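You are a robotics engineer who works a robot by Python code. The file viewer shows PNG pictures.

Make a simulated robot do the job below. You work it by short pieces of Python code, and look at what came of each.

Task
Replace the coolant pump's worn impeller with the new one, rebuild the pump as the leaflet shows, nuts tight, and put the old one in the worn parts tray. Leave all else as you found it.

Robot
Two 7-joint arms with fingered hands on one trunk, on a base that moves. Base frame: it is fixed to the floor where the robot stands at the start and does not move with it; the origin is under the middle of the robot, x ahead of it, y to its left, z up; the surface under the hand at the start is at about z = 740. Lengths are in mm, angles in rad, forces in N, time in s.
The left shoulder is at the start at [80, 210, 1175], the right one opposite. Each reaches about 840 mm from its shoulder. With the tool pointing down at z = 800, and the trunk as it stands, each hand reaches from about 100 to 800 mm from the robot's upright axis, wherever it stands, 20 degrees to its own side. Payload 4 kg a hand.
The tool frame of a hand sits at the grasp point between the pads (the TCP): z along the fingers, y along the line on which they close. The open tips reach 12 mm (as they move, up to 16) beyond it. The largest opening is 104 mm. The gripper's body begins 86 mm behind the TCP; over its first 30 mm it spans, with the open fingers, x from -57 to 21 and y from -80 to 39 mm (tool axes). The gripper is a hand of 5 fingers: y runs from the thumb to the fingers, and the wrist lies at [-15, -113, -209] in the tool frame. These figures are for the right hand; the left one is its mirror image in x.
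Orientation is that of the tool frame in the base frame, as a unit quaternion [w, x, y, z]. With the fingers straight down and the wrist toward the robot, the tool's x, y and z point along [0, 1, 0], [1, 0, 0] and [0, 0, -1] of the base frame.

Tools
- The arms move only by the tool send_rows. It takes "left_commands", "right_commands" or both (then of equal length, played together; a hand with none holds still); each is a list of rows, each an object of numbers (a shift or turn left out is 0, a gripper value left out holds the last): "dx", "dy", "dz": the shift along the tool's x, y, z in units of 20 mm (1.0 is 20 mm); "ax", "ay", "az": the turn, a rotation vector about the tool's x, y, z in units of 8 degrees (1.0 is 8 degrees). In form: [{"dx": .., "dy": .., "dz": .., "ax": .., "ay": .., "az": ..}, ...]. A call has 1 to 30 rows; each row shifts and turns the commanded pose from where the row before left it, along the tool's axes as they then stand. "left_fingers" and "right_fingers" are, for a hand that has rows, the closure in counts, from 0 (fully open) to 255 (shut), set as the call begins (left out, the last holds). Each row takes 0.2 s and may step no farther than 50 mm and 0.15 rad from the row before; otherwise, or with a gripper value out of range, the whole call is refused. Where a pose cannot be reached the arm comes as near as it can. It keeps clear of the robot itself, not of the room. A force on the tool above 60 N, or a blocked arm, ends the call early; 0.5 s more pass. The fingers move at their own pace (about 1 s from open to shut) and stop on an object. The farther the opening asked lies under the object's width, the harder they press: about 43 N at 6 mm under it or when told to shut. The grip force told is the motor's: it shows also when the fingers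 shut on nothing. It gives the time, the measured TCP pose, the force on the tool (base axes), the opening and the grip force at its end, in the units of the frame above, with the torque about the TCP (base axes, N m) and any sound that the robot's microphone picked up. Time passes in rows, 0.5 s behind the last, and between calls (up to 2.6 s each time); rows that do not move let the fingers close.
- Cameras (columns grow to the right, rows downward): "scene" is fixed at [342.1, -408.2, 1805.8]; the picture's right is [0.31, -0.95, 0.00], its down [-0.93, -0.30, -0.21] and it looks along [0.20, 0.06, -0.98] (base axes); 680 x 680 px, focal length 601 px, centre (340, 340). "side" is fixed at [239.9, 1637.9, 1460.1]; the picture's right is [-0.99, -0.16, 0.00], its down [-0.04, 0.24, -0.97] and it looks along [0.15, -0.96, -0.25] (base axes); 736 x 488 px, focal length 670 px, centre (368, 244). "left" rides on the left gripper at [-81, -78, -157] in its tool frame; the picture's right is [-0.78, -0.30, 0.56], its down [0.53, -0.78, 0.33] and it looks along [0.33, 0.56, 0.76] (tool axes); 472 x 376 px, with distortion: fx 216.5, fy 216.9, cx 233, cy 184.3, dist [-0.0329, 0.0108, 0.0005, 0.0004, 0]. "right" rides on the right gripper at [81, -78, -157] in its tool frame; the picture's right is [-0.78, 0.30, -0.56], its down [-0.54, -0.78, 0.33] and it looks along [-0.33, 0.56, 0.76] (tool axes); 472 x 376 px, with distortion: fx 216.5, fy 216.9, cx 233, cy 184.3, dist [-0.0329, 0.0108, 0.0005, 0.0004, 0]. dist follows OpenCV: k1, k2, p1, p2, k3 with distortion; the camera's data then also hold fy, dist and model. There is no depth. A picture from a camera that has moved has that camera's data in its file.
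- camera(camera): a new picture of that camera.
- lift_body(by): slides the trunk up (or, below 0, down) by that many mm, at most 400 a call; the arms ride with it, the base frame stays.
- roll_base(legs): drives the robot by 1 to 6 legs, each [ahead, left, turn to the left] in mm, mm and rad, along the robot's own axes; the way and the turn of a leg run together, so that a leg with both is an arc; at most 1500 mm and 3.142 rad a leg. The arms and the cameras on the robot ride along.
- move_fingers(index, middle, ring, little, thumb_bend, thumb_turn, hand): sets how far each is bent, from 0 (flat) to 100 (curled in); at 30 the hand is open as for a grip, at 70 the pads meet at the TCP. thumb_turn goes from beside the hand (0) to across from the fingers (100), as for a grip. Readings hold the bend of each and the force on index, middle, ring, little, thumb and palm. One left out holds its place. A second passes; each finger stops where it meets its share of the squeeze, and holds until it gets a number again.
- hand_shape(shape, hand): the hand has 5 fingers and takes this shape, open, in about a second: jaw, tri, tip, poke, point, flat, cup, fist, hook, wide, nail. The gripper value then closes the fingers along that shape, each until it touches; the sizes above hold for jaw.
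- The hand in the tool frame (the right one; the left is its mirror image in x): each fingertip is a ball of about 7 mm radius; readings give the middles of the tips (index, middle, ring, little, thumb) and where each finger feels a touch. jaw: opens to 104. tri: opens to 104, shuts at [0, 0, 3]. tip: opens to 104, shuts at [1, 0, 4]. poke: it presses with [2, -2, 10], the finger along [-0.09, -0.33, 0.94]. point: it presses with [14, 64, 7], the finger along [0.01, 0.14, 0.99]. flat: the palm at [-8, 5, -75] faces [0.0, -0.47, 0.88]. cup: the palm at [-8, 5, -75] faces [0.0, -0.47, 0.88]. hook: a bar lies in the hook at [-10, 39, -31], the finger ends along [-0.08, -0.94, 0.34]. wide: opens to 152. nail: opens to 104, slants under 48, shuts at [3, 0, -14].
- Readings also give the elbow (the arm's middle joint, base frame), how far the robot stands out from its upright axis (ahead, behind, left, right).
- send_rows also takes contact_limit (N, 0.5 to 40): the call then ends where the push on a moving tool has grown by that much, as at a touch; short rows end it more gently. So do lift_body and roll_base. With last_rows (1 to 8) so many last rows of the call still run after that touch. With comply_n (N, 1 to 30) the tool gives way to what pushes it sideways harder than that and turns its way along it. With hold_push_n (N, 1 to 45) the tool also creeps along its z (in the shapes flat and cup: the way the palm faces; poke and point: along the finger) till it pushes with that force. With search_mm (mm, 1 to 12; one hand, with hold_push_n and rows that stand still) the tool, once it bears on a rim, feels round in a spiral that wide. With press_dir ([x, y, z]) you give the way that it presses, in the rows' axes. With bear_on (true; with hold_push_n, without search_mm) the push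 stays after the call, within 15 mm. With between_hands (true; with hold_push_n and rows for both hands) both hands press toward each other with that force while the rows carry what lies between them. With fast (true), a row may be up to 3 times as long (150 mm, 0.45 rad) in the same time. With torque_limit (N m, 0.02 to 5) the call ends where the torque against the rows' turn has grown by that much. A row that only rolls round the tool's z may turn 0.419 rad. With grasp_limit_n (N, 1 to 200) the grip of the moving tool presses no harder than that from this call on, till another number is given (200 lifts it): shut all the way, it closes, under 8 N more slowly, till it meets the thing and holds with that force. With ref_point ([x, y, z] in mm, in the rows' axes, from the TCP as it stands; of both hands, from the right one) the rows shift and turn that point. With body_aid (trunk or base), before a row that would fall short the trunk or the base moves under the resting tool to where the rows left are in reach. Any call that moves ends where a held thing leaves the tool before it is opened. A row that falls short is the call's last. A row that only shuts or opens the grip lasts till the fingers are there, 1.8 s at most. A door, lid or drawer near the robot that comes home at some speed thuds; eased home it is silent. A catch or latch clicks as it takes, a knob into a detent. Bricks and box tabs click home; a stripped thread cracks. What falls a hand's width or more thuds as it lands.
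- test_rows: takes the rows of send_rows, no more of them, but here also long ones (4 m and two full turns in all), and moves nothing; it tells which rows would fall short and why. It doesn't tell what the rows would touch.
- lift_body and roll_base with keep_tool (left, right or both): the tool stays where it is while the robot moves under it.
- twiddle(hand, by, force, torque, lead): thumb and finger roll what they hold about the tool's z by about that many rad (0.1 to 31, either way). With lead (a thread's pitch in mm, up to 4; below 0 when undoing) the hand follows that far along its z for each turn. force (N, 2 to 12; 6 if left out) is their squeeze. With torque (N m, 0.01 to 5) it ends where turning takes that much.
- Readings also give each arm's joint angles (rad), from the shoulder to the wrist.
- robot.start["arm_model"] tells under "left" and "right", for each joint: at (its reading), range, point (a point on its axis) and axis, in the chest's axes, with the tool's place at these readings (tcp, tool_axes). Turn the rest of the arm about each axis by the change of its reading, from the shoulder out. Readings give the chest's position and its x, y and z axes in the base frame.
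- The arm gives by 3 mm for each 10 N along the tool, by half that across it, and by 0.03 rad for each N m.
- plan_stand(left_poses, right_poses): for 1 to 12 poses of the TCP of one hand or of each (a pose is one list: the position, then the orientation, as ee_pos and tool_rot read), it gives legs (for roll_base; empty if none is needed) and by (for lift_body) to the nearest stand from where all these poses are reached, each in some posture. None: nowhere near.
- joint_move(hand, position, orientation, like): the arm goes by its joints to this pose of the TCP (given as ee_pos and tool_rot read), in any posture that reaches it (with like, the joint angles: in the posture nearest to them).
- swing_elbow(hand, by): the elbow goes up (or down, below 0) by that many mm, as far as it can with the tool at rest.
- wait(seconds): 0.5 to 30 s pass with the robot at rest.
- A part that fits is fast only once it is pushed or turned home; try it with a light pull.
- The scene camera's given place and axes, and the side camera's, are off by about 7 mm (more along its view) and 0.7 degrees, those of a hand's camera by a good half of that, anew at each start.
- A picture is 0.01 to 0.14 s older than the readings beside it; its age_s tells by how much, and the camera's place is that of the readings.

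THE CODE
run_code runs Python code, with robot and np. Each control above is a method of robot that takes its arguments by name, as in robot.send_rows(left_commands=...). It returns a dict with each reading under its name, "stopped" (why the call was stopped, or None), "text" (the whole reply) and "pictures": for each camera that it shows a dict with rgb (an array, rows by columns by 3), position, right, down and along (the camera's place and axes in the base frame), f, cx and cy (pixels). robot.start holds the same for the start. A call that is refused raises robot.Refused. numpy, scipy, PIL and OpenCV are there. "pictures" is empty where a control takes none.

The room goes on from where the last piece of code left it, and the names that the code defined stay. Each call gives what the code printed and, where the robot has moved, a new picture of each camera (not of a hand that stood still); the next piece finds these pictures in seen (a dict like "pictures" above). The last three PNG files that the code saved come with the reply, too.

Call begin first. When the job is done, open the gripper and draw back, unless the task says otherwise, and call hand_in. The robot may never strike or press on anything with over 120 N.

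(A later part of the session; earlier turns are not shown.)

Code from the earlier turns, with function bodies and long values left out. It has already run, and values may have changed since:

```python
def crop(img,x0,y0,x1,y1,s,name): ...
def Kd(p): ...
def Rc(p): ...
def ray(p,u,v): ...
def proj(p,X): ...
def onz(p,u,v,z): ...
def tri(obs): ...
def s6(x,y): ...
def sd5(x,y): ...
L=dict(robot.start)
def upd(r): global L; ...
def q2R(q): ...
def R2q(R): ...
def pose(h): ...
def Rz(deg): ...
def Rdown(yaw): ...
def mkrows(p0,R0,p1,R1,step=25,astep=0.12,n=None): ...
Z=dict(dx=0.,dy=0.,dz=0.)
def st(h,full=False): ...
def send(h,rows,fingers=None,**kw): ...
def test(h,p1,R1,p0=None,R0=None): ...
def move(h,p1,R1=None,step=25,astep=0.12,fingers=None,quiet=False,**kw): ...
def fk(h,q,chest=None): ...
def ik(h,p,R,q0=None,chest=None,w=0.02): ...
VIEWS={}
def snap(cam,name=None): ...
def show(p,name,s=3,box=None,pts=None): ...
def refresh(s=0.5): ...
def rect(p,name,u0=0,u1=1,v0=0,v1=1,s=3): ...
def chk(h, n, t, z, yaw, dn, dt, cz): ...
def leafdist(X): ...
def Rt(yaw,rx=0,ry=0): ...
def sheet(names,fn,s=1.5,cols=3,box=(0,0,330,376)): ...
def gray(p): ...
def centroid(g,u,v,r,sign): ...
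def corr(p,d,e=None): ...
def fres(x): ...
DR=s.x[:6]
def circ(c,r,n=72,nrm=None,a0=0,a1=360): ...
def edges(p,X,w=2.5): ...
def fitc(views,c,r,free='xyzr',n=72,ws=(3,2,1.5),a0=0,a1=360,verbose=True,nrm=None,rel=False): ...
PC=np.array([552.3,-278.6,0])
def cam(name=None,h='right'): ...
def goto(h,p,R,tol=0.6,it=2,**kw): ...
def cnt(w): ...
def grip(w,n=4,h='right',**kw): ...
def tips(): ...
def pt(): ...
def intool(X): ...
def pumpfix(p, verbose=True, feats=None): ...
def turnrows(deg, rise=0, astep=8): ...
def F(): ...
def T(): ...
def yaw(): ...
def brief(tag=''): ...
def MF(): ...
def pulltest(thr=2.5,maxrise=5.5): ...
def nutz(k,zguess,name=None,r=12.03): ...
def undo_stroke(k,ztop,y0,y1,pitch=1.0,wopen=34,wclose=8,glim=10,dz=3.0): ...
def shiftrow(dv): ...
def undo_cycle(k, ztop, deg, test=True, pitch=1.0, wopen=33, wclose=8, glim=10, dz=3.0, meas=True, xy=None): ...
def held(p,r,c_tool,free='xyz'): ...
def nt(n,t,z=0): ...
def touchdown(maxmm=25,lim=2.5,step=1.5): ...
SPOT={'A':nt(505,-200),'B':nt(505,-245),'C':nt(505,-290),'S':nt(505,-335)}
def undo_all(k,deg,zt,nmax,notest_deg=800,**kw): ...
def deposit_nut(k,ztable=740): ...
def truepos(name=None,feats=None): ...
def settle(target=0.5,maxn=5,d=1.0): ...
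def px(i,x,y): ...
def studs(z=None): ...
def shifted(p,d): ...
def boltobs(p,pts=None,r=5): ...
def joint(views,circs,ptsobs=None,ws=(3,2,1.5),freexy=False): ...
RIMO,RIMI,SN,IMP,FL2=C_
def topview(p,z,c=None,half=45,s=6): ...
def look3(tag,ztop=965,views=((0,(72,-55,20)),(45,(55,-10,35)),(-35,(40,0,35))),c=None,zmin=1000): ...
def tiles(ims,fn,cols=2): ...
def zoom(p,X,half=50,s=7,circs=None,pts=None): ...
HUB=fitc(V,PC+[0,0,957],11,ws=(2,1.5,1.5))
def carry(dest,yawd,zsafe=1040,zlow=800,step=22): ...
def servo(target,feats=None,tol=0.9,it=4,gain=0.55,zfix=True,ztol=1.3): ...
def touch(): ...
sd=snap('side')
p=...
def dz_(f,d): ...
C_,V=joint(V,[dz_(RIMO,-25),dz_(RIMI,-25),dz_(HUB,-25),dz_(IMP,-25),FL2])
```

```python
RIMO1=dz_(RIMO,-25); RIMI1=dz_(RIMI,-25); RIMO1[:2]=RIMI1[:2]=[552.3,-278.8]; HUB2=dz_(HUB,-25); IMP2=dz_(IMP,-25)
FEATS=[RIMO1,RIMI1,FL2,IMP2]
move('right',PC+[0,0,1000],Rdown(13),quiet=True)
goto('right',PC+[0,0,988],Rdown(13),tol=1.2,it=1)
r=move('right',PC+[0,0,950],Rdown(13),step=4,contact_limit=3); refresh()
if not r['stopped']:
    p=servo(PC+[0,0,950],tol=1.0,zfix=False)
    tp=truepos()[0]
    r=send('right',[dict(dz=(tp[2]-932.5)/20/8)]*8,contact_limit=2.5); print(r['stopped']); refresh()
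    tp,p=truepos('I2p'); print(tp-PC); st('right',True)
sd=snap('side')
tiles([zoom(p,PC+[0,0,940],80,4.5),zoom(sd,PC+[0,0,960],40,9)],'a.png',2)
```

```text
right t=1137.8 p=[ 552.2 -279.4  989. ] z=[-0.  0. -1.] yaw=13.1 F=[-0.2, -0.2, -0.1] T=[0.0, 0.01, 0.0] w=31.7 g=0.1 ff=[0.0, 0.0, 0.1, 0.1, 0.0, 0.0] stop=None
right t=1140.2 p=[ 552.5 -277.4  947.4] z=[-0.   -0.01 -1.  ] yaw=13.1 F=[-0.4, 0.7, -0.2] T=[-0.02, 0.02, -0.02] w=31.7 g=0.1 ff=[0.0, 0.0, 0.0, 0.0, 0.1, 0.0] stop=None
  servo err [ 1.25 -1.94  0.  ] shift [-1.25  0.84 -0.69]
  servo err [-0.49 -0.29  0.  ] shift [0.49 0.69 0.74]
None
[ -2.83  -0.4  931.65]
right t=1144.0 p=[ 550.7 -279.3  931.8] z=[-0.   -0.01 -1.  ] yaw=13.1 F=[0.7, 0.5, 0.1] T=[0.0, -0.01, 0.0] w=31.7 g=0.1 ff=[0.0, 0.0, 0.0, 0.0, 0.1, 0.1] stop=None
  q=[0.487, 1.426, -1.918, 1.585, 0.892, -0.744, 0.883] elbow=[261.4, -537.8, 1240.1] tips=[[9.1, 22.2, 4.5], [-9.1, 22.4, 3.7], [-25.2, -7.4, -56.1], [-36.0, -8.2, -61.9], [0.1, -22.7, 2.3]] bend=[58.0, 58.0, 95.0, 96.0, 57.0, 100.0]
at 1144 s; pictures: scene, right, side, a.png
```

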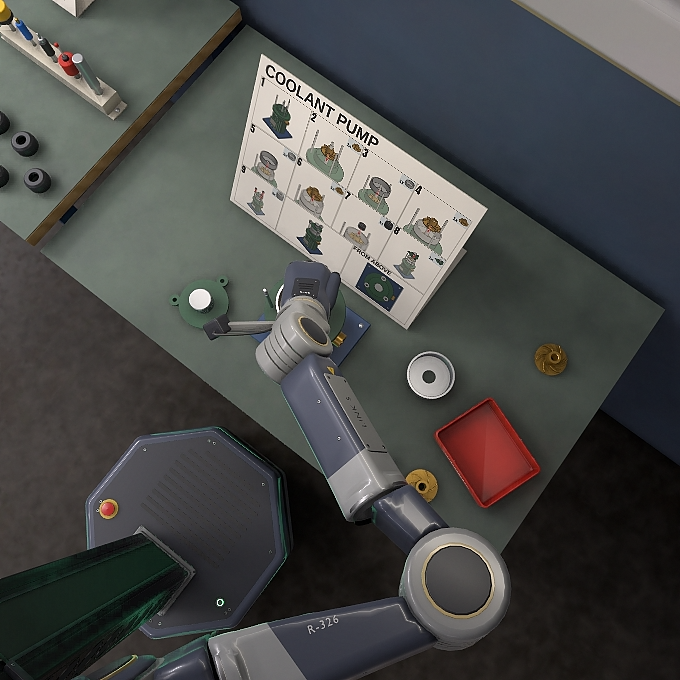

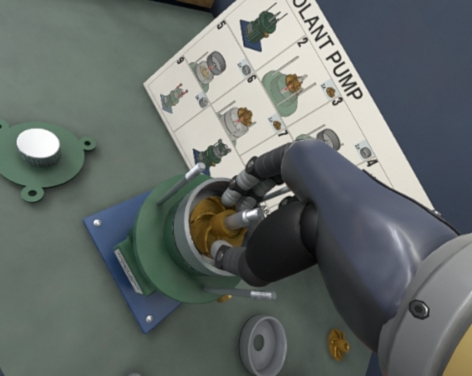

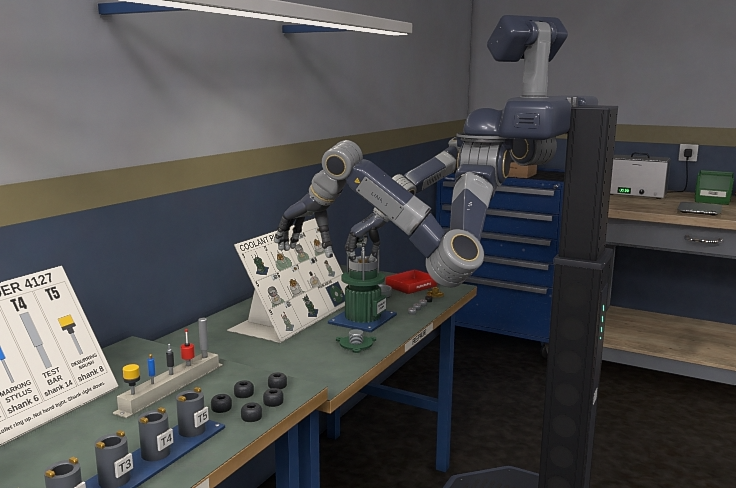

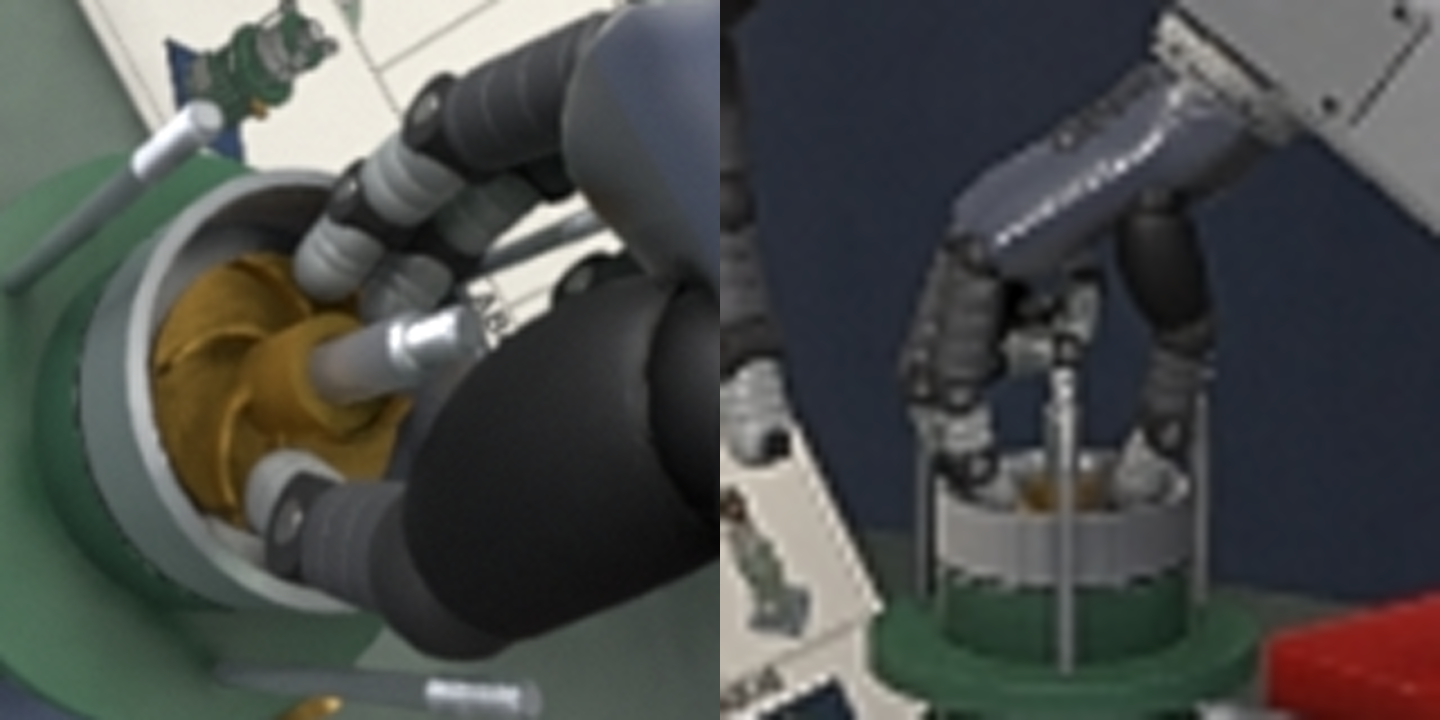

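```python
send('right',[Z,Z,shiftrow([1.5,0.3,0.3])]+[Z]*3,fingers=cnt(6),grasp_limit_n=10); brief('grip'); touch()
cam('I2g')
for i in range(6):
    send('right',[dict(dz=-0.125)]*4+[Z]*2,contact_limit=4); brief('lift')
    if L['stopped']: break
p=cam('I2l')
tiles([zoom(corr(VIEWS['I2g'],DR),PC+[0,0,930],60,6),zoom(p,PC+[0,0,990],60,6)],'a.png',2)
```

```text
grip p=[ 552.3 -278.6  931.7] yaw=13 F=[-0.6 -0.4 -0.2] T=[ 0.   -0.01  0.02] w=15.7 mid=[ 4.1 -0.5  3.4] ff=(4.7, 7.9)  
['right_touch: [[6.8, 9.4, 4.5], [-6.5, 8.7, 3.4], -, -, [-0.5, -9.2, 2.3]]']
lift p=[ 552.2 -279.1  940.6] yaw=13 F=[ 0.5 -1.  -0.7] T=[ 0.02 -0.02 -0.02] w=14.1 mid=[ 3.6 -1.6  3.4] ff=(5.6, 7.9)  
lift p=[ 552.3 -278.4  952.1] yaw=13 F=[-0.3 -0.4 -1.8] T=[0.   0.   0.01] w=14.0 mid=[ 4.5 -1.   3.4] ff=(5.4, 8.3)  
lift p=[ 553.2 -278.8  961.4] yaw=13 F=[-0.7 -0.2 -2.2] T=[-0.04  0.01 -0.02] w=14.0 mid=[ 3.8 -0.9  3.6] ff=(5.4, 8.5)  
lift p=[ 553.3 -278.8  971.3] yaw=13 F=[-1.6 -0.7 -1.4] T=[-0.04  0.04 -0.01] w=14.0 mid=[ 4.2 -1.   3.5] ff=(5.5, 8.4)  
lift p=[ 552.7 -279.1  981.2] yaw=13 F=[ 0.4  0.4 -1.3] T=[-0.02  0.01  0.01] w=13.7 mid=[ 4.4 -0.6  3.3] ff=(5.1, 7.6)  
lift p=[ 554.1 -278.3  990.2] yaw=13 F=[ 0.  -1.  -1.4] T=[ 0.01  0.03 -0.01] w=13.6 mid=[ 4.4 -0.6  3.3] ff=(5.2, 7.6)
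at 1155 s; pictures: scene, right, side, a.png
```

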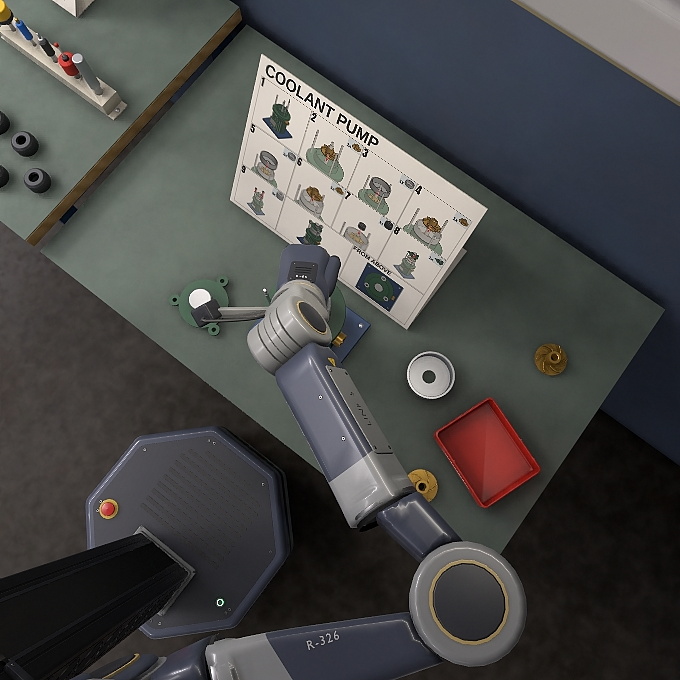

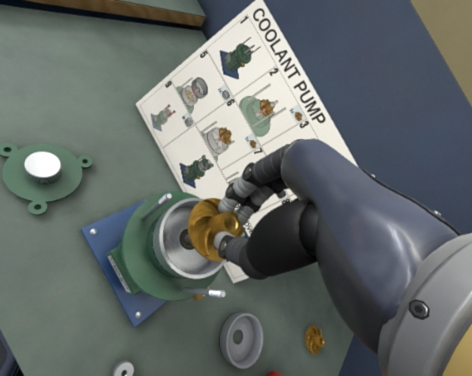

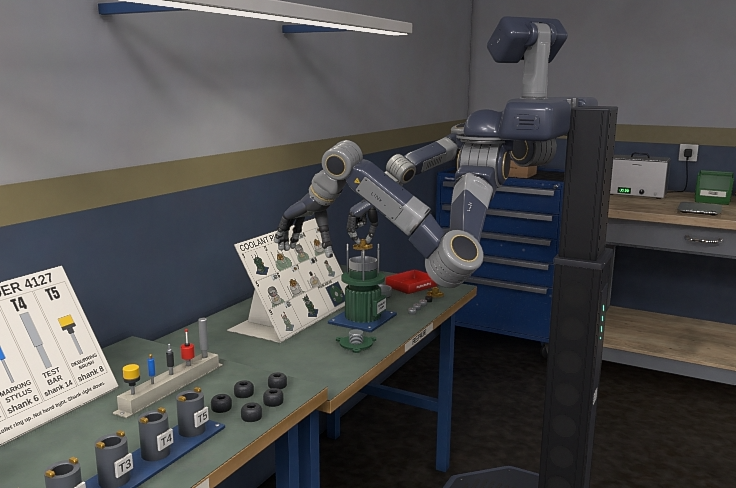

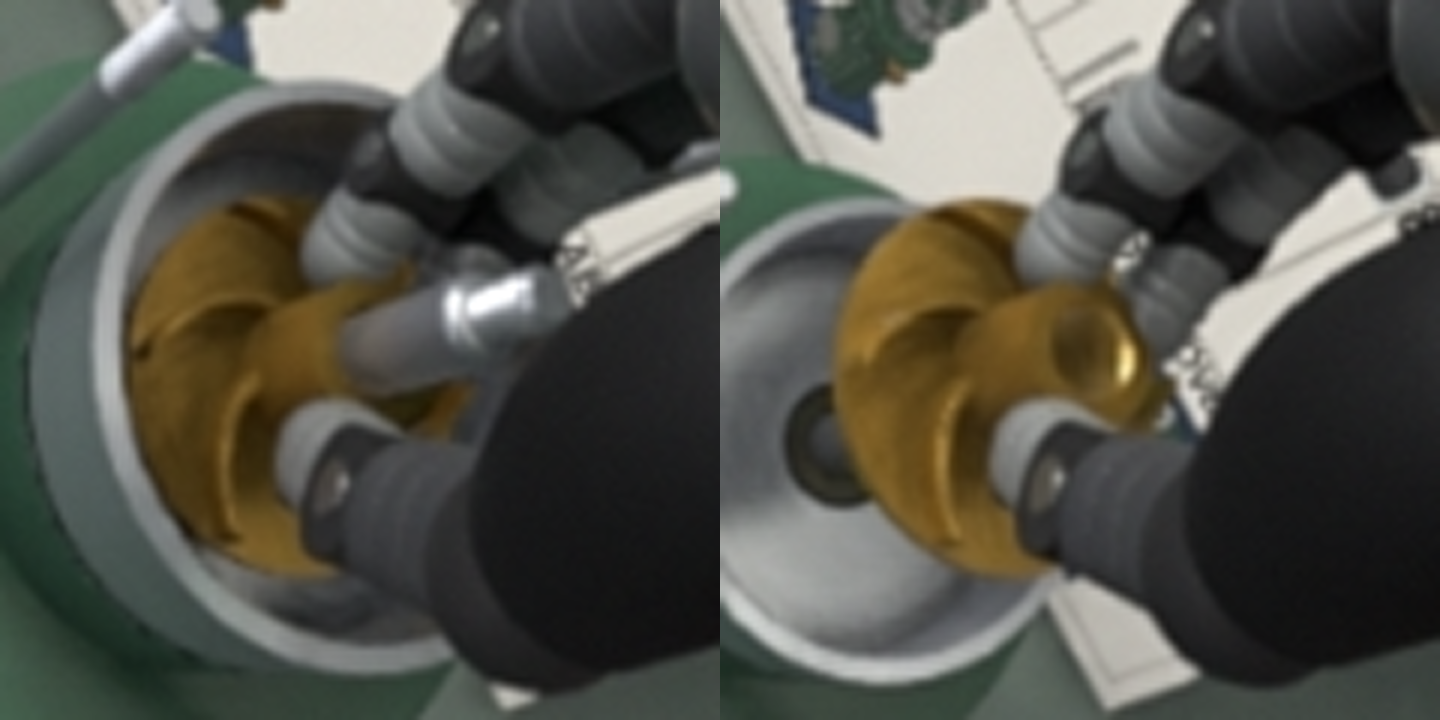

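```python
def put_imp(k,yawd=0):
    carry(SPOT[k],yawd,zlow=780)
    cam(k+'c')
    if not touchdown(25,lim=2.5): return False
    send('right',[Z]*3); settle(0.0)
    grip(36,5); send('right',[dict(dz=-0.4)]*5); refresh()
    p=cam(k+'e'); x=fitc([p],np.r_[pose('right')[0][:2],744],29.04,'xy',ws=(5,3,2,1.5)); xh=fitc([p],np.r_[x[:2],765.5],11.08,'z'); SPOT[k]=xh[:3].copy()
    tiles([zoom(p,xh[:3],80,5,circs=[x,xh])],'a.png',1)
    move('right',np.r_[pose('right')[0][:2],1030],quiet=True); return True
send('right',[dict(dz=-0.15)]*5+[dict(dz=-0.4)]*4,contact_limit=4); brief('lift')
SPOT['I2']=nt(492,-478)
if not L['stopped']: put_imp('I2')
```

```text
lift p=[ 553.6 -278.  1037. ] yaw=13 F=[-0.1  0.2 -1.2] T=[ 0.    0.   -0.01] w=14.8 mid=[ 4.4 -0.6  3.3] ff=(5.2, 7.9)  
right t=1167.7 p=[ 307.1 -613.9  779.5] z=[-0.  0. -1.] yaw=-0.2 F=[0.0, 0.4, -0.5] T=[-0.02, 0.0, 0.0] w=13.7 g=10.1 ff=[5.6, 5.6, 0.0, 0.0, 7.9, 0.0] stop=None
down touch p=[ 307.  -612.9  766.2] yaw=-0 F=[-0.3  0.2  0.4] T=[-0.02  0.   -0.03] w=14.7 mid=[ 4.2 -0.8  2.4] ff=(6.2, 8.2)  
settled p=[ 309.2 -613.1  765.1] yaw=-0 F=[-1.1  0.3  3. ] T=[0.   0.02 0.  ] w=15.0 mid=[ 3.2 -1.   2.8] ff=(5.8, 8.8)  
fit [ 308.97 -612.92  744.     29.04] med 0.11 n 64
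fit [ 308.97 -612.92  765.04   11.08] med 0.1 n 45
at 1181 s; pictures: scene, right, side, a.png
```

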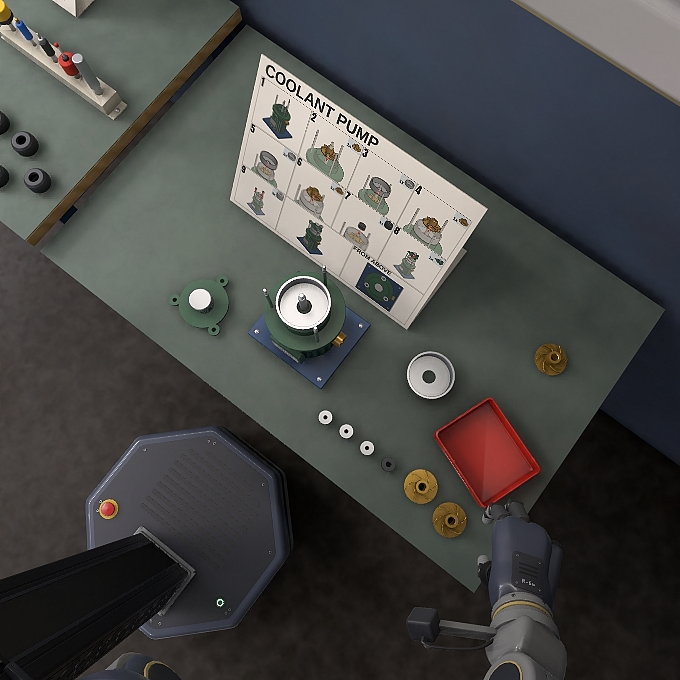

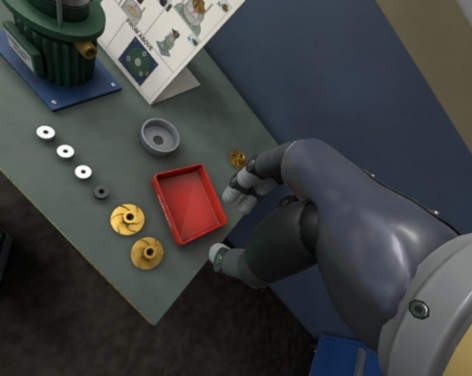

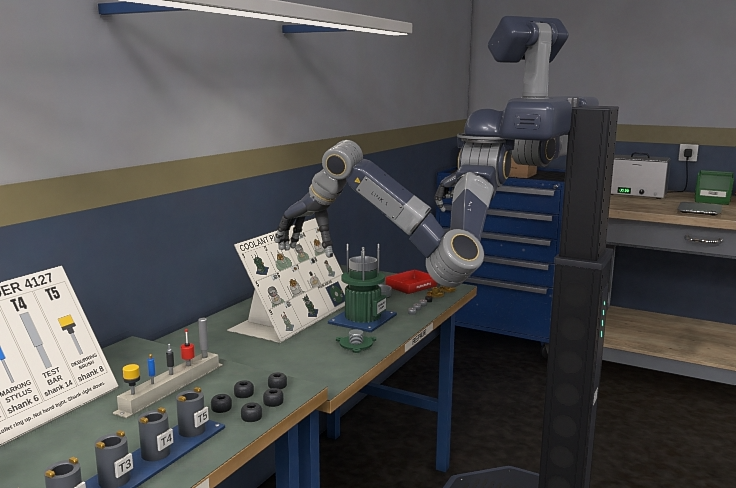

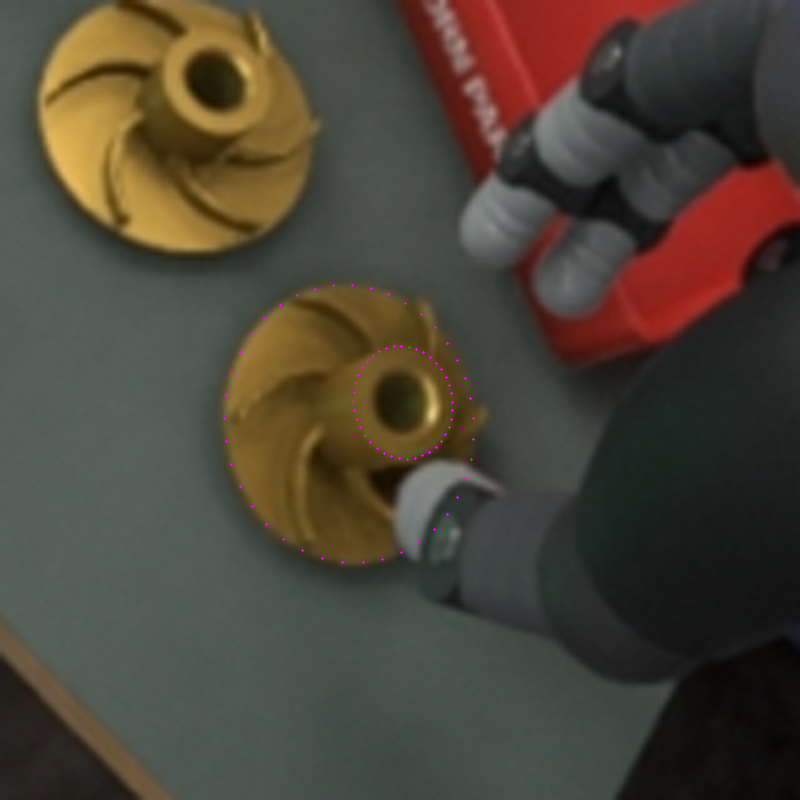

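```python
FEATS=[RIMO1,RIMI1,FL2]
move('right',PC+[0,0,1020],Rdown(13),quiet=True); grip(104,6)
goto('right',PC+[0,0,990],Rdown(13),tol=1.2,it=1)
r=move('right',PC+[0,0,945],Rdown(13),step=4,contact_limit=3); refresh()
if not r['stopped']:
    p=servo(PC+[0,0,945],tol=1.2,zfix=False)
    r=send('right',[dict(dz=(pose('right')[0][2]-923.5)/20/8)]*8,contact_limit=2.5); print(r['stopped']); refresh()
    p=servo(PC+[0,0,923.5],tol=1.3,it=3); st('right')
    if max(L['right_finger forces'])<1:
        send('right',[Z]*6,fingers=cnt(68),grasp_limit_n=15); st('right',True); touch()
        cam('CH1g')
        for i in range(4):
            send('right',[dict(dz=-0.1)]*2+[Z]*2,contact_limit=7); brief('lift')
            if L['stopped']: break
p=cam('CH1l'); touch()
sd=snap('side')
tiles([zoom(p,PC+[0,0,940],80,4.5),zoom(sd,PC+[0,0,950],40,9)],'a.png',2)
```

```text
right t=1193.5 p=[ 551.  -279.2  987.7] z=[-0.  0. -1.] yaw=13.2 F=[0.0, 0.8, 1.3] T=[-0.01, 0.0, 0.0] w=95.4 g=0.0 ff=[0.1, 0.0, 0.0, 0.1, 0.1, 0.0] stop=None
right t=1196.3 p=[ 554.  -278.4  944.8] z=[ 0.01 -0.01 -1.  ] yaw=12.9 F=[-0.1, 0.6, 0.3] T=[-0.04, -0.03, -0.02] w=95.4 g=0.2 ff=[0.1, 0.0, 0.1, 0.0, 0.0, 0.0] stop=None
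  servo err [-0.52 -0.42  0.  ] shift [-0.88  0.32  1.43]
None
  servo err [ 0.28 -0.43 -0.97] shift [-0.98  0.53  0.77]
right t=1200.1 p=[ 553.  -278.7  923.7] z=[ 0.01 -0.01 -1.  ] yaw=12.9 F=[-0.1, -0.4, -0.1] T=[0.04, 0.01, 0.01] w=95.4 g=0.0 ff=[0.0, 0.1, 0.1, 0.0, 0.1, 0.0] stop=None
right t=1202.5 p=[ 552.8 -278.9  923.7] z=[ 0.01 -0.01 -1.  ] yaw=12.9 F=[-1.6, -0.3, 0.1] T=[0.01, 0.04, 0.0] w=75.7 g=14.8 ff=[8.6, 5.1, 0.0, 0.0, 14.9, 0.0] stop=None
  q=[0.508, 1.325, -1.861, 1.566, 0.827, -0.78, 0.829] elbow=[252.9, -536.4, 1211.2] tips=[[9.3, 46.1, 3.7], [-9.0, 47.6, 3.6], [-25.2, -5.5, -65.2], [-37.2, -6.3, -69.8], [-0.4, -44.3, 3.6]] bend=[40.0, 40.0, 100.0, 100.0, 42.0, 99.0]
['right_touch: [[8.8, 42.1, 4.6], [-7.3, 41.8, 4.6], -, -, [-0.6, -40.6, 3.0]]']
lift p=[ 553.6 -279.4  927. ] yaw=13 F=[ 0.   0.6 -4. ] T=[0.02 0.01 0.02] w=75.8 mid=[4.4 0.9 3.6] ff=(9.0, 14.6)  
lift p=[ 553.1 -278.2  931.6] yaw=13 F=[ 0.1 -0.2 -3.6] T=[ 0.01 -0.02 -0.02] w=75.4 mid=[5.1 0.7 3.8] ff=(9.6, 15.0)  
lift p=[ 552.2 -279.4  936.1] yaw=13 F=[ 0.5  1.  -4.1] T=[ 0.05  0.   -0.03] w=75.4 mid=[4.9 0.4 3.3] ff=(9.6, 15.2)  
lift p=[ 553.  -279.8  940.8] yaw=13 F=[ 0.1 -0.8 -2.5] T=[-0.03 -0.03  0.02] w=75.4 mid=[4.9 0.4 3.3] ff=(9.6, 15.3)  
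['right_touch: [[8.8, 42.1, 4.3], [-6.8, 41.3, 4.1], -, -, [-0.3, -40.3, 2.6]]']
at 1207 s; pictures: scene, right, side, a.png
```

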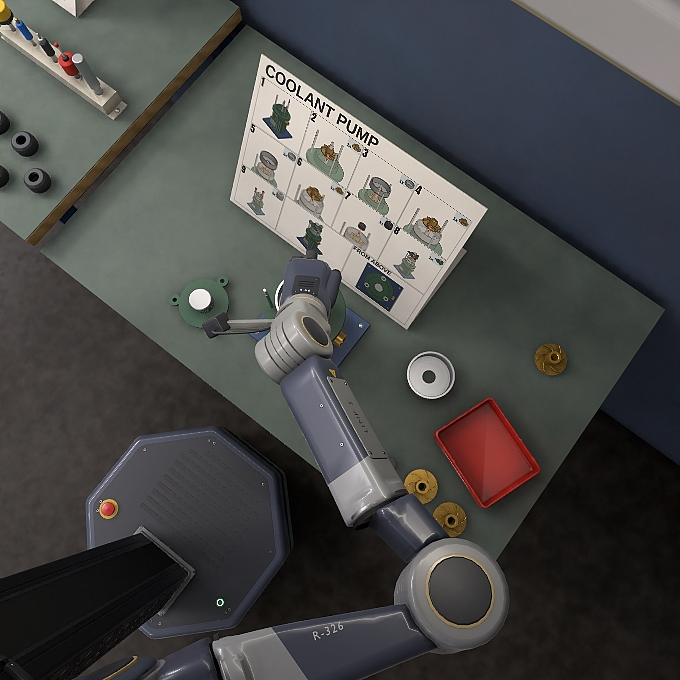

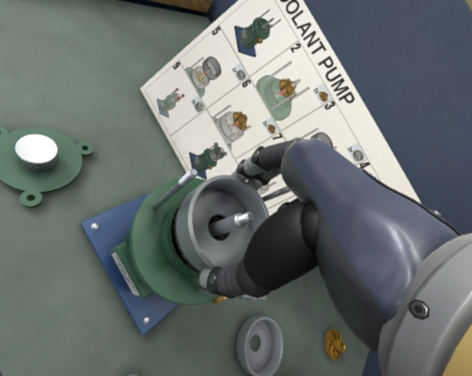

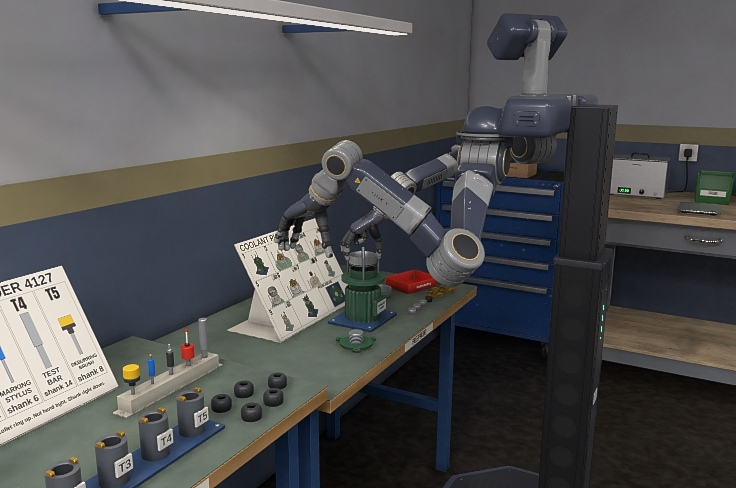

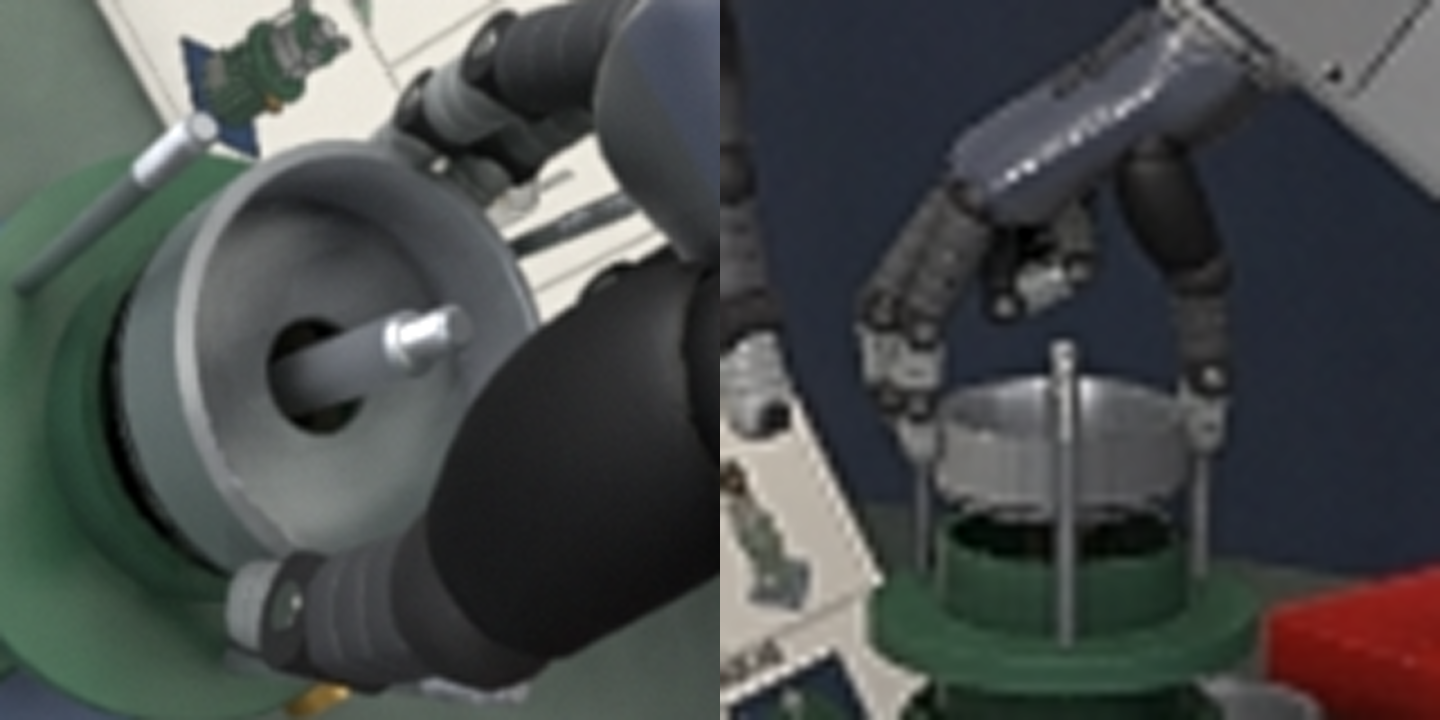

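```python
send('right',[dict(dz=-0.15)]*22+[dict(dz=-0.4)]*4,contact_limit=4); brief('lift')
SPOT['CH1']=nt(598,-238)
if not L['stopped']:
    carry(SPOT['CH1'],0,zlow=780)
    cam('CH1c')
    touchdown(28,lim=2.5); send('right',[Z]*3); settle(0.0)
    cam('CH1d'); CH1PICK=pose('right')
    grip(104,5); brief(); send('right',[dict(dz=-0.4)]*6); refresh()
    p=cam('CH1e'); x=fitc([p],np.r_[CH1PICK[0][:2]+[1,0],768],42.17,'xyz',ws=(5,3,2,1.5)); SPOT['CH1']=x[:3].copy()
    move('right',np.r_[pose('right')[0][:2],1030],quiet=True)
    grip(30,6,grasp_limit_n=10)
    V=look3('I1_',zmin=995,views=((0,(72,-55,20)),(45,(55,-10,35)),(-20,(15,15,35))))
    tiles([zoom(q,PC+[0,0,895],45,7.8) for q in V]+[zoom(p,x[:3],70,5,circs=[x])],'a.png')
```

```text
lift p=[ 553.7 -278.7 1036.5] yaw=13 F=[ 0.4  0.2 -2.7] T=[-0.01 -0.03  0.01] w=76.1 mid=[4.4 0.1 3.4] ff=(9.9, 15.2)  
right t=1220.4 p=[ 484.8 -422.   780.6] z=[-0.   -0.01 -1.  ] yaw=0.2 F=[-0.3, 0.1, -2.5] T=[-0.02, -0.01, -0.01] w=76.9 g=15.6 ff=[9.8, 4.9, 0.0, 0.0, 14.8, 0.0] stop=None
down touch p=[ 484.5 -423.7  763.7] yaw=0 F=[-0.2 -0.2 -1.7] T=[ 0.   -0.05 -0.01] w=77.0 mid=[4.4 0.1 3.4] ff=(9.7, 14.5)  
settled p=[ 484.5 -423.7  763.5] yaw=0 F=[-0.8  0.1  0.9] T=[-0.01  0.02 -0.03] w=77.0 mid=[4.4 0.1 3.4] ff=(9.6, 14.7)  
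 p=[ 484.3 -423.2  764. ] yaw=0 F=[ 0.   0.3 -0.8] T=[ 0.01 -0.02 -0.03] w=96.4 mid=[ 4.3 -1.4  2.8] ff=(0.0, 0.1)  
fit [ 484.63 -422.58  768.11   42.17] med 0.09 n 59
at 1249 s; pictures: scene, right, side, a.png
```

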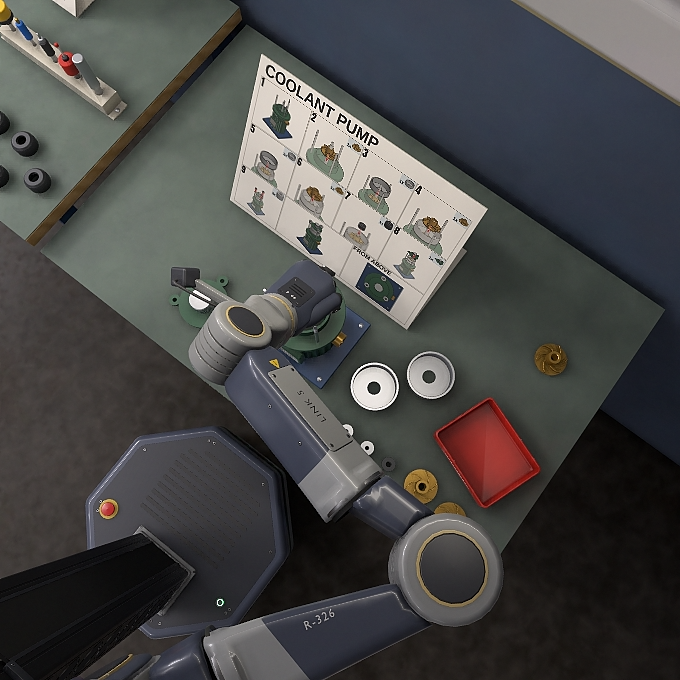

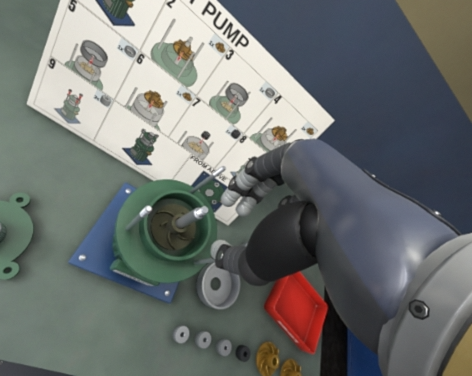

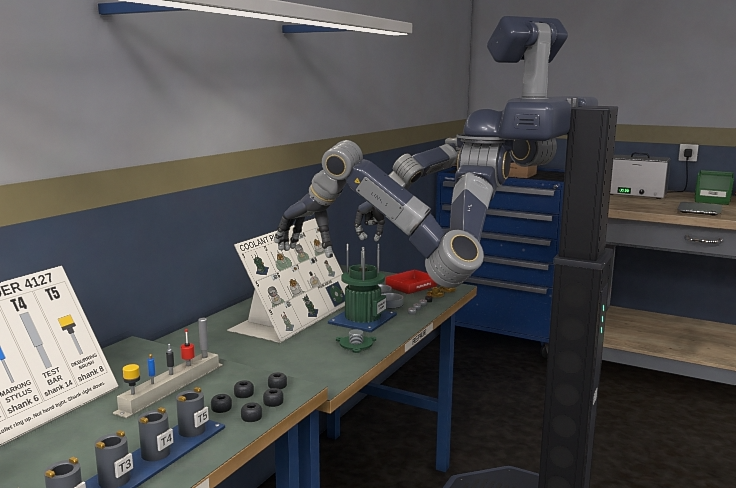

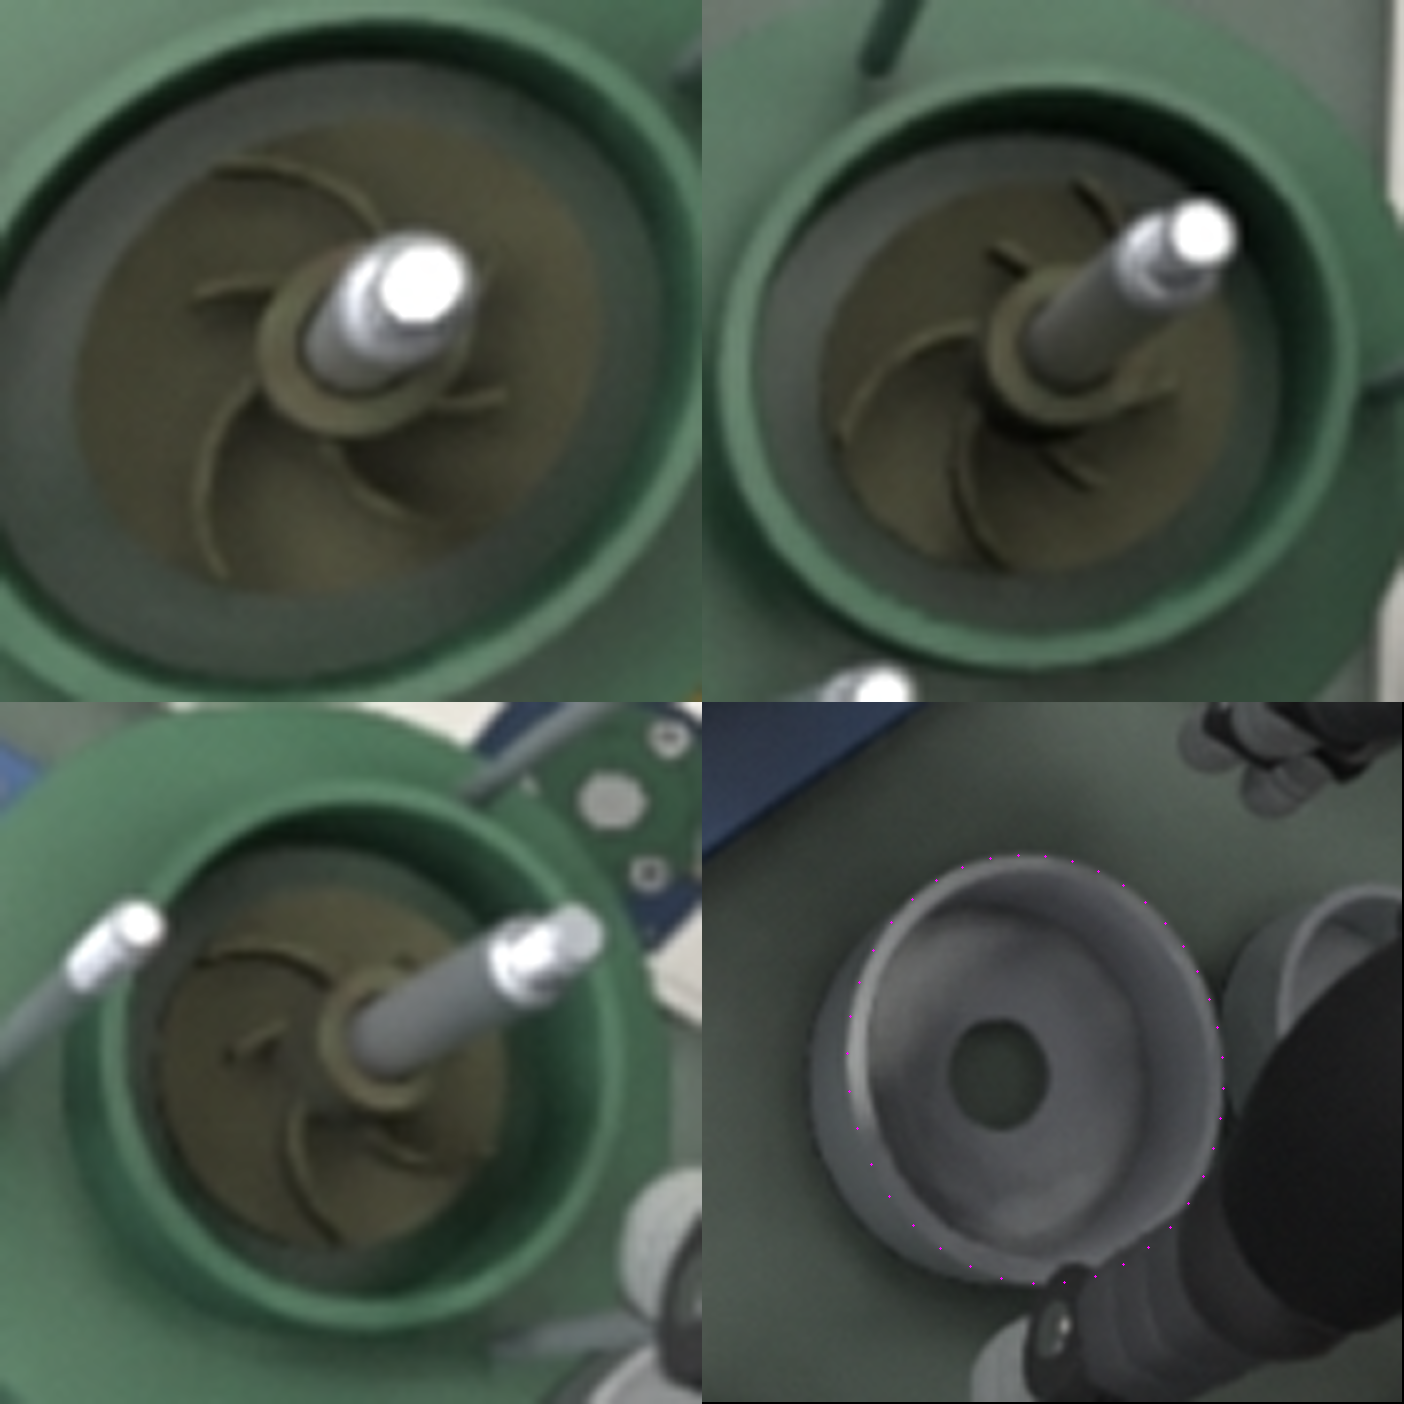

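```python
C_,V=joint(V,[dz_(RIMO,-50),dz_(RIMI,-50),dz_(HUB,-50),dz_(IMP,-50),FL2])
RIMO0=np.r_[PC[:2],905.7,42.1]; RIMI0=np.r_[PC[:2],905.3,38.5]; HUB1=dz_(HUB,-50); IMP1=dz_(IMP,-50)
FEATS=[RIMO0,RIMI0,FL2,IMP1]
move('right',PC+[0,0,1000],Rdown(13),quiet=True)
goto('right',PC+[0,0,988],Rdown(13),tol=1.2,it=1)
r=move('right',PC+[-0.7,0,926],Rdown(13),step=4,contact_limit=2.5); refresh(); st('right')
p=servo(PC+[-0.7,0,926],tol=1.0,zfix=False)
sd=snap('side')
tiles([zoom(p,PC+[0,0,930],80,4.5,circs=[RIMO0,RIMI0]),zoom(sd,PC+[0,0,950],40,9)],'a.png',2)
```

```text
shifts [[-0.97  0.24 -0.24]
 [ 1.07  0.47 -0.13]
 [-0.48  0.47  0.26]] bolts [0, 1, 2] studz 972.0
[[ 552.3  -278.66  904.84   41.88]
 [ 552.21 -278.56  904.94   38.33]
 [ 552.33 -278.61  907.25   11.03]
 [ 552.29 -278.65  887.45   28.79]
 [ 552.35 -278.48  880.98   65.32]]
right t=1252.2 p=[ 551.5 -280.   987.9] z=[-0. -0. -1.] yaw=12.9 F=[0.3, 0.7, -0.5] T=[0.02, -0.01, -0.03] w=29.5 g=0.1 ff=[0.0, 0.1, 0.0, 0.1, 0.1, 0.0] stop=None
right t=1255.9 p=[ 552.5 -279.9  924.9] z=[-0. -0. -1.] yaw=12.9 F=[0.4, 0.3, 0.4] T=[-0.01, 0.02, -0.02] w=29.5 g=0.1 ff=[0.0, 0.1, 0.1, 0.0, 0.1, 0.1] stop=None
right t=1256.4 p=[ 551.6 -279.5  925.1] z=[-0. -0. -1.] yaw=12.9 F=[0.0, 0.2, 1.0] T=[-0.01, 0.0, -0.03] w=29.5 g=0.1 ff=[0.0, 0.0, 0.1, 0.1, 0.0, 0.1] stop=None
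  servo err [1.16 0.42 0.  ] shift [-1.16  0.48  1.02]
  servo err [-1.59 -0.9   0.  ] shift [-0.11 -0.5   1.12]
  servo err [ 1.18 -0.26  0.  ] shift [-0.38  0.06  1.87]
  servo err [1.12 2.33 0.  ] shift [-1.62 -0.83  0.95]
at 1259 s; pictures: scene, right, side, a.png
```

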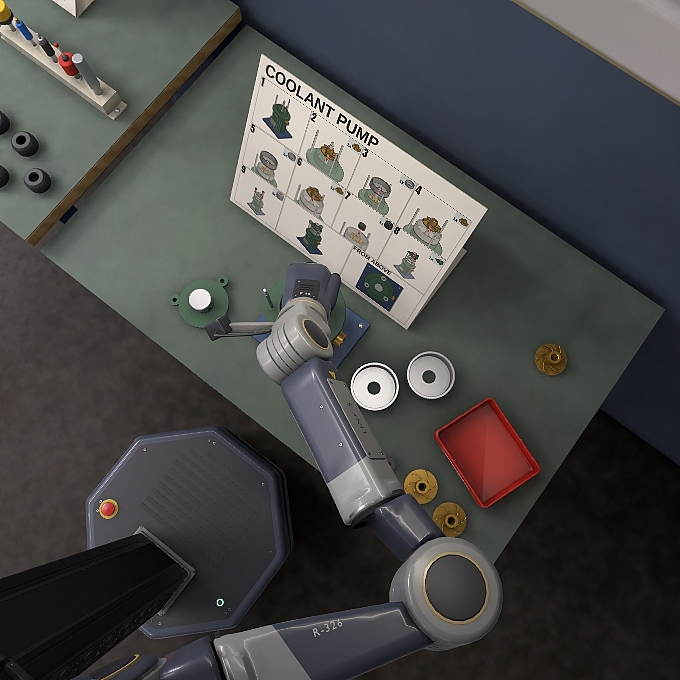

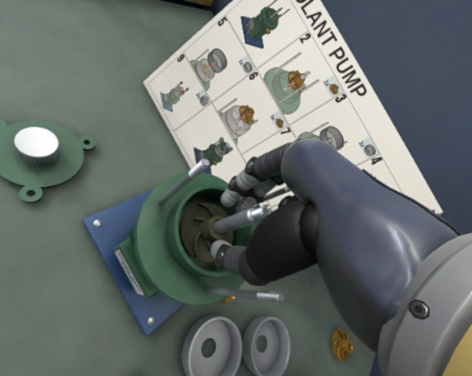

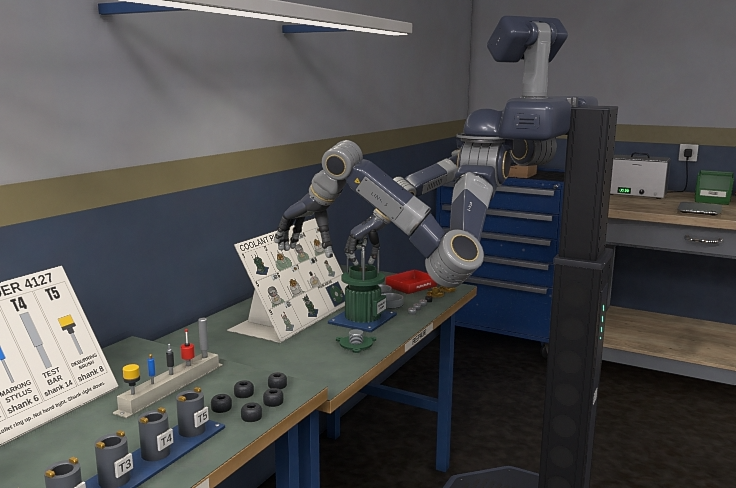

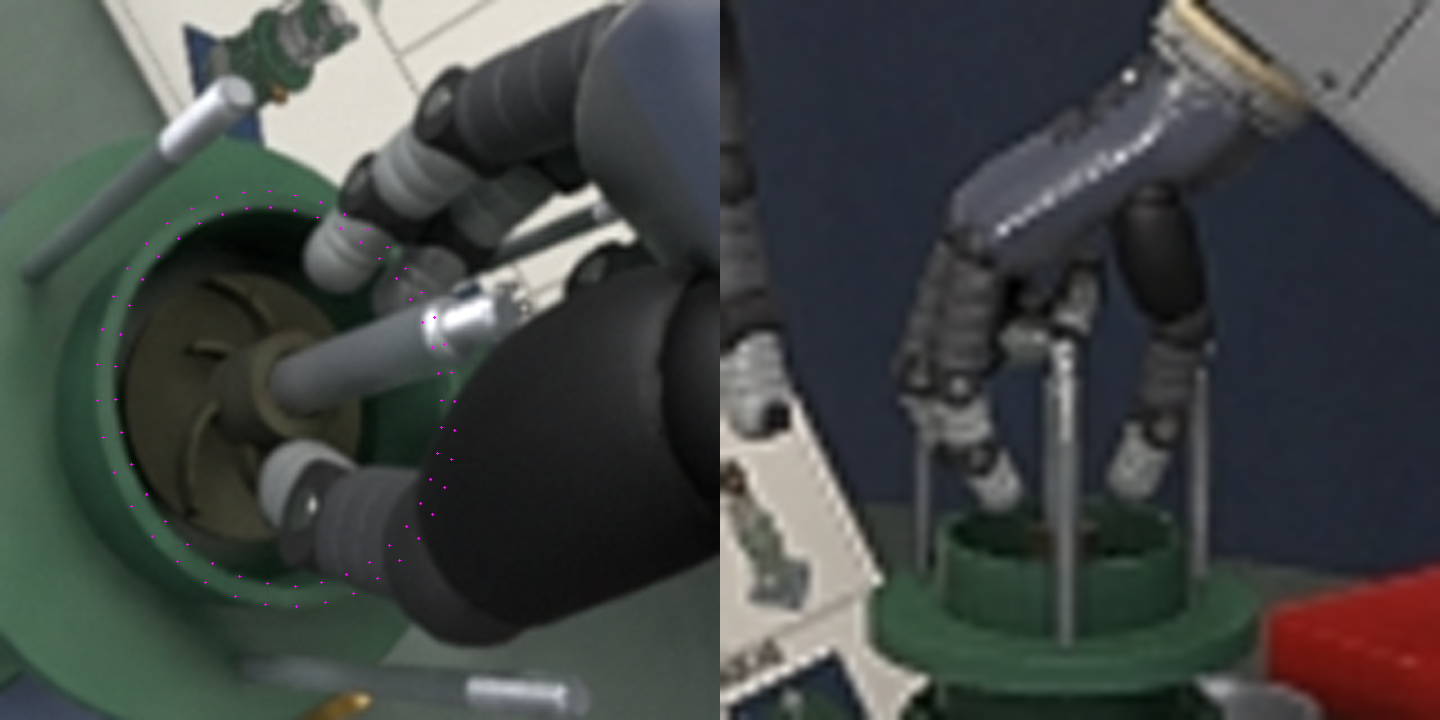

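```python
r=send('right',[shiftrow([0.3,0.8,0])]+[dict(dz=(pose('right')[0][2]+0.8-907.7)/20/10)]*10,contact_limit=2.5); print(r['stopped']); refresh()
tp,p=truepos('I1p'); print(tp-PC); st('right',True); touch()
sd=snap('side')
tiles([zoom(p,PC+[0,0,930],80,4.5,circs=[RIMO0,RIMI0]),zoom(sd,PC+[0,0,950],40,9)],'a.png',2)
if not r['stopped'] and abs(tp[2]-907.5)<2.5 and np.linalg.norm((tp-PC)[:2])<3:
    send('right',[Z]*6,fingers=cnt(6),grasp_limit_n=10); brief('grip'); touch()
    cam('I1g')
    for i in range(3):
        send('right',[dict(dz=-0.125)]*3+[Z]*2,contact_limit=4); brief('lift')
        if L['stopped']: break
    p=cam('I1l')
    tiles([zoom(corr(VIEWS['I1g'],DR),PC+[0,0,910],60,6),zoom(p,PC+[0,0,930],60,6)],'b.png',2)
```

```text
None
[ -0.11  -1.05 907.72]
right t=1262.3 p=[ 552.4 -279.2  906.1] z=[-0. -0. -1.] yaw=12.9 F=[-0.3, -1.1, 0.8] T=[-0.01, -0.03, 0.01] w=29.5 g=0.1 ff=[0.0, 0.0, 0.1, 0.0, 0.1, 0.0] stop=None
  q=[0.51, 1.276, -1.852, 1.541, 0.803, -0.782, 0.803] elbow=[249.1, -534.5, 1190.8] tips=[[9.3, 22.2, 4.5], [-9.3, 22.0, 4.1], [-25.5, -7.2, -55.4], [-35.9, -7.8, -61.4], [-0.3, -22.8, 3.2]] bend=[58.0, 59.0, 95.0, 96.0, 59.0, 100.0]
[]
grip p=[ 551.6 -279.1  904.4] yaw=13 F=[-1.8 -0.4  0.4] T=[ 0.01 -0.02 -0.04] w=18.3 mid=[ 4.3 -0.4  2.6] ff=(3.4, 7.8)  
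['right_touch: [[5.2, 10.7, 2.9], [-4.8, 11.5, 2.3], -, -, [-0.4, -8.7, 1.8]]']
lift p=[ 550.7 -278.2  913.2] yaw=13 F=[-2.2 -0.8 -2. ] T=[-0.02  0.06  0.  ] w=18.3 mid=[3.9 0.8 2.8] ff=(3.5, 7.7)  
lift p=[ 552.2 -277.7  919.6] yaw=13 F=[-2.1 -0.1 -1.2] T=[-0.01 -0.04 -0.01] w=18.3 mid=[4.  1.1 3.1] ff=(3.6, 7.8)  
lift p=[ 552.9 -278.2  927.8] yaw=13 F=[-2.3 -1.9 -1.9] T=[ 0.02 -0.02 -0.01] w=18.2 mid=[ 4.2 -0.7  2.6] ff=(3.7, 7.7)
at 1268 s; pictures: scene, right, side, a.png, b.png
```

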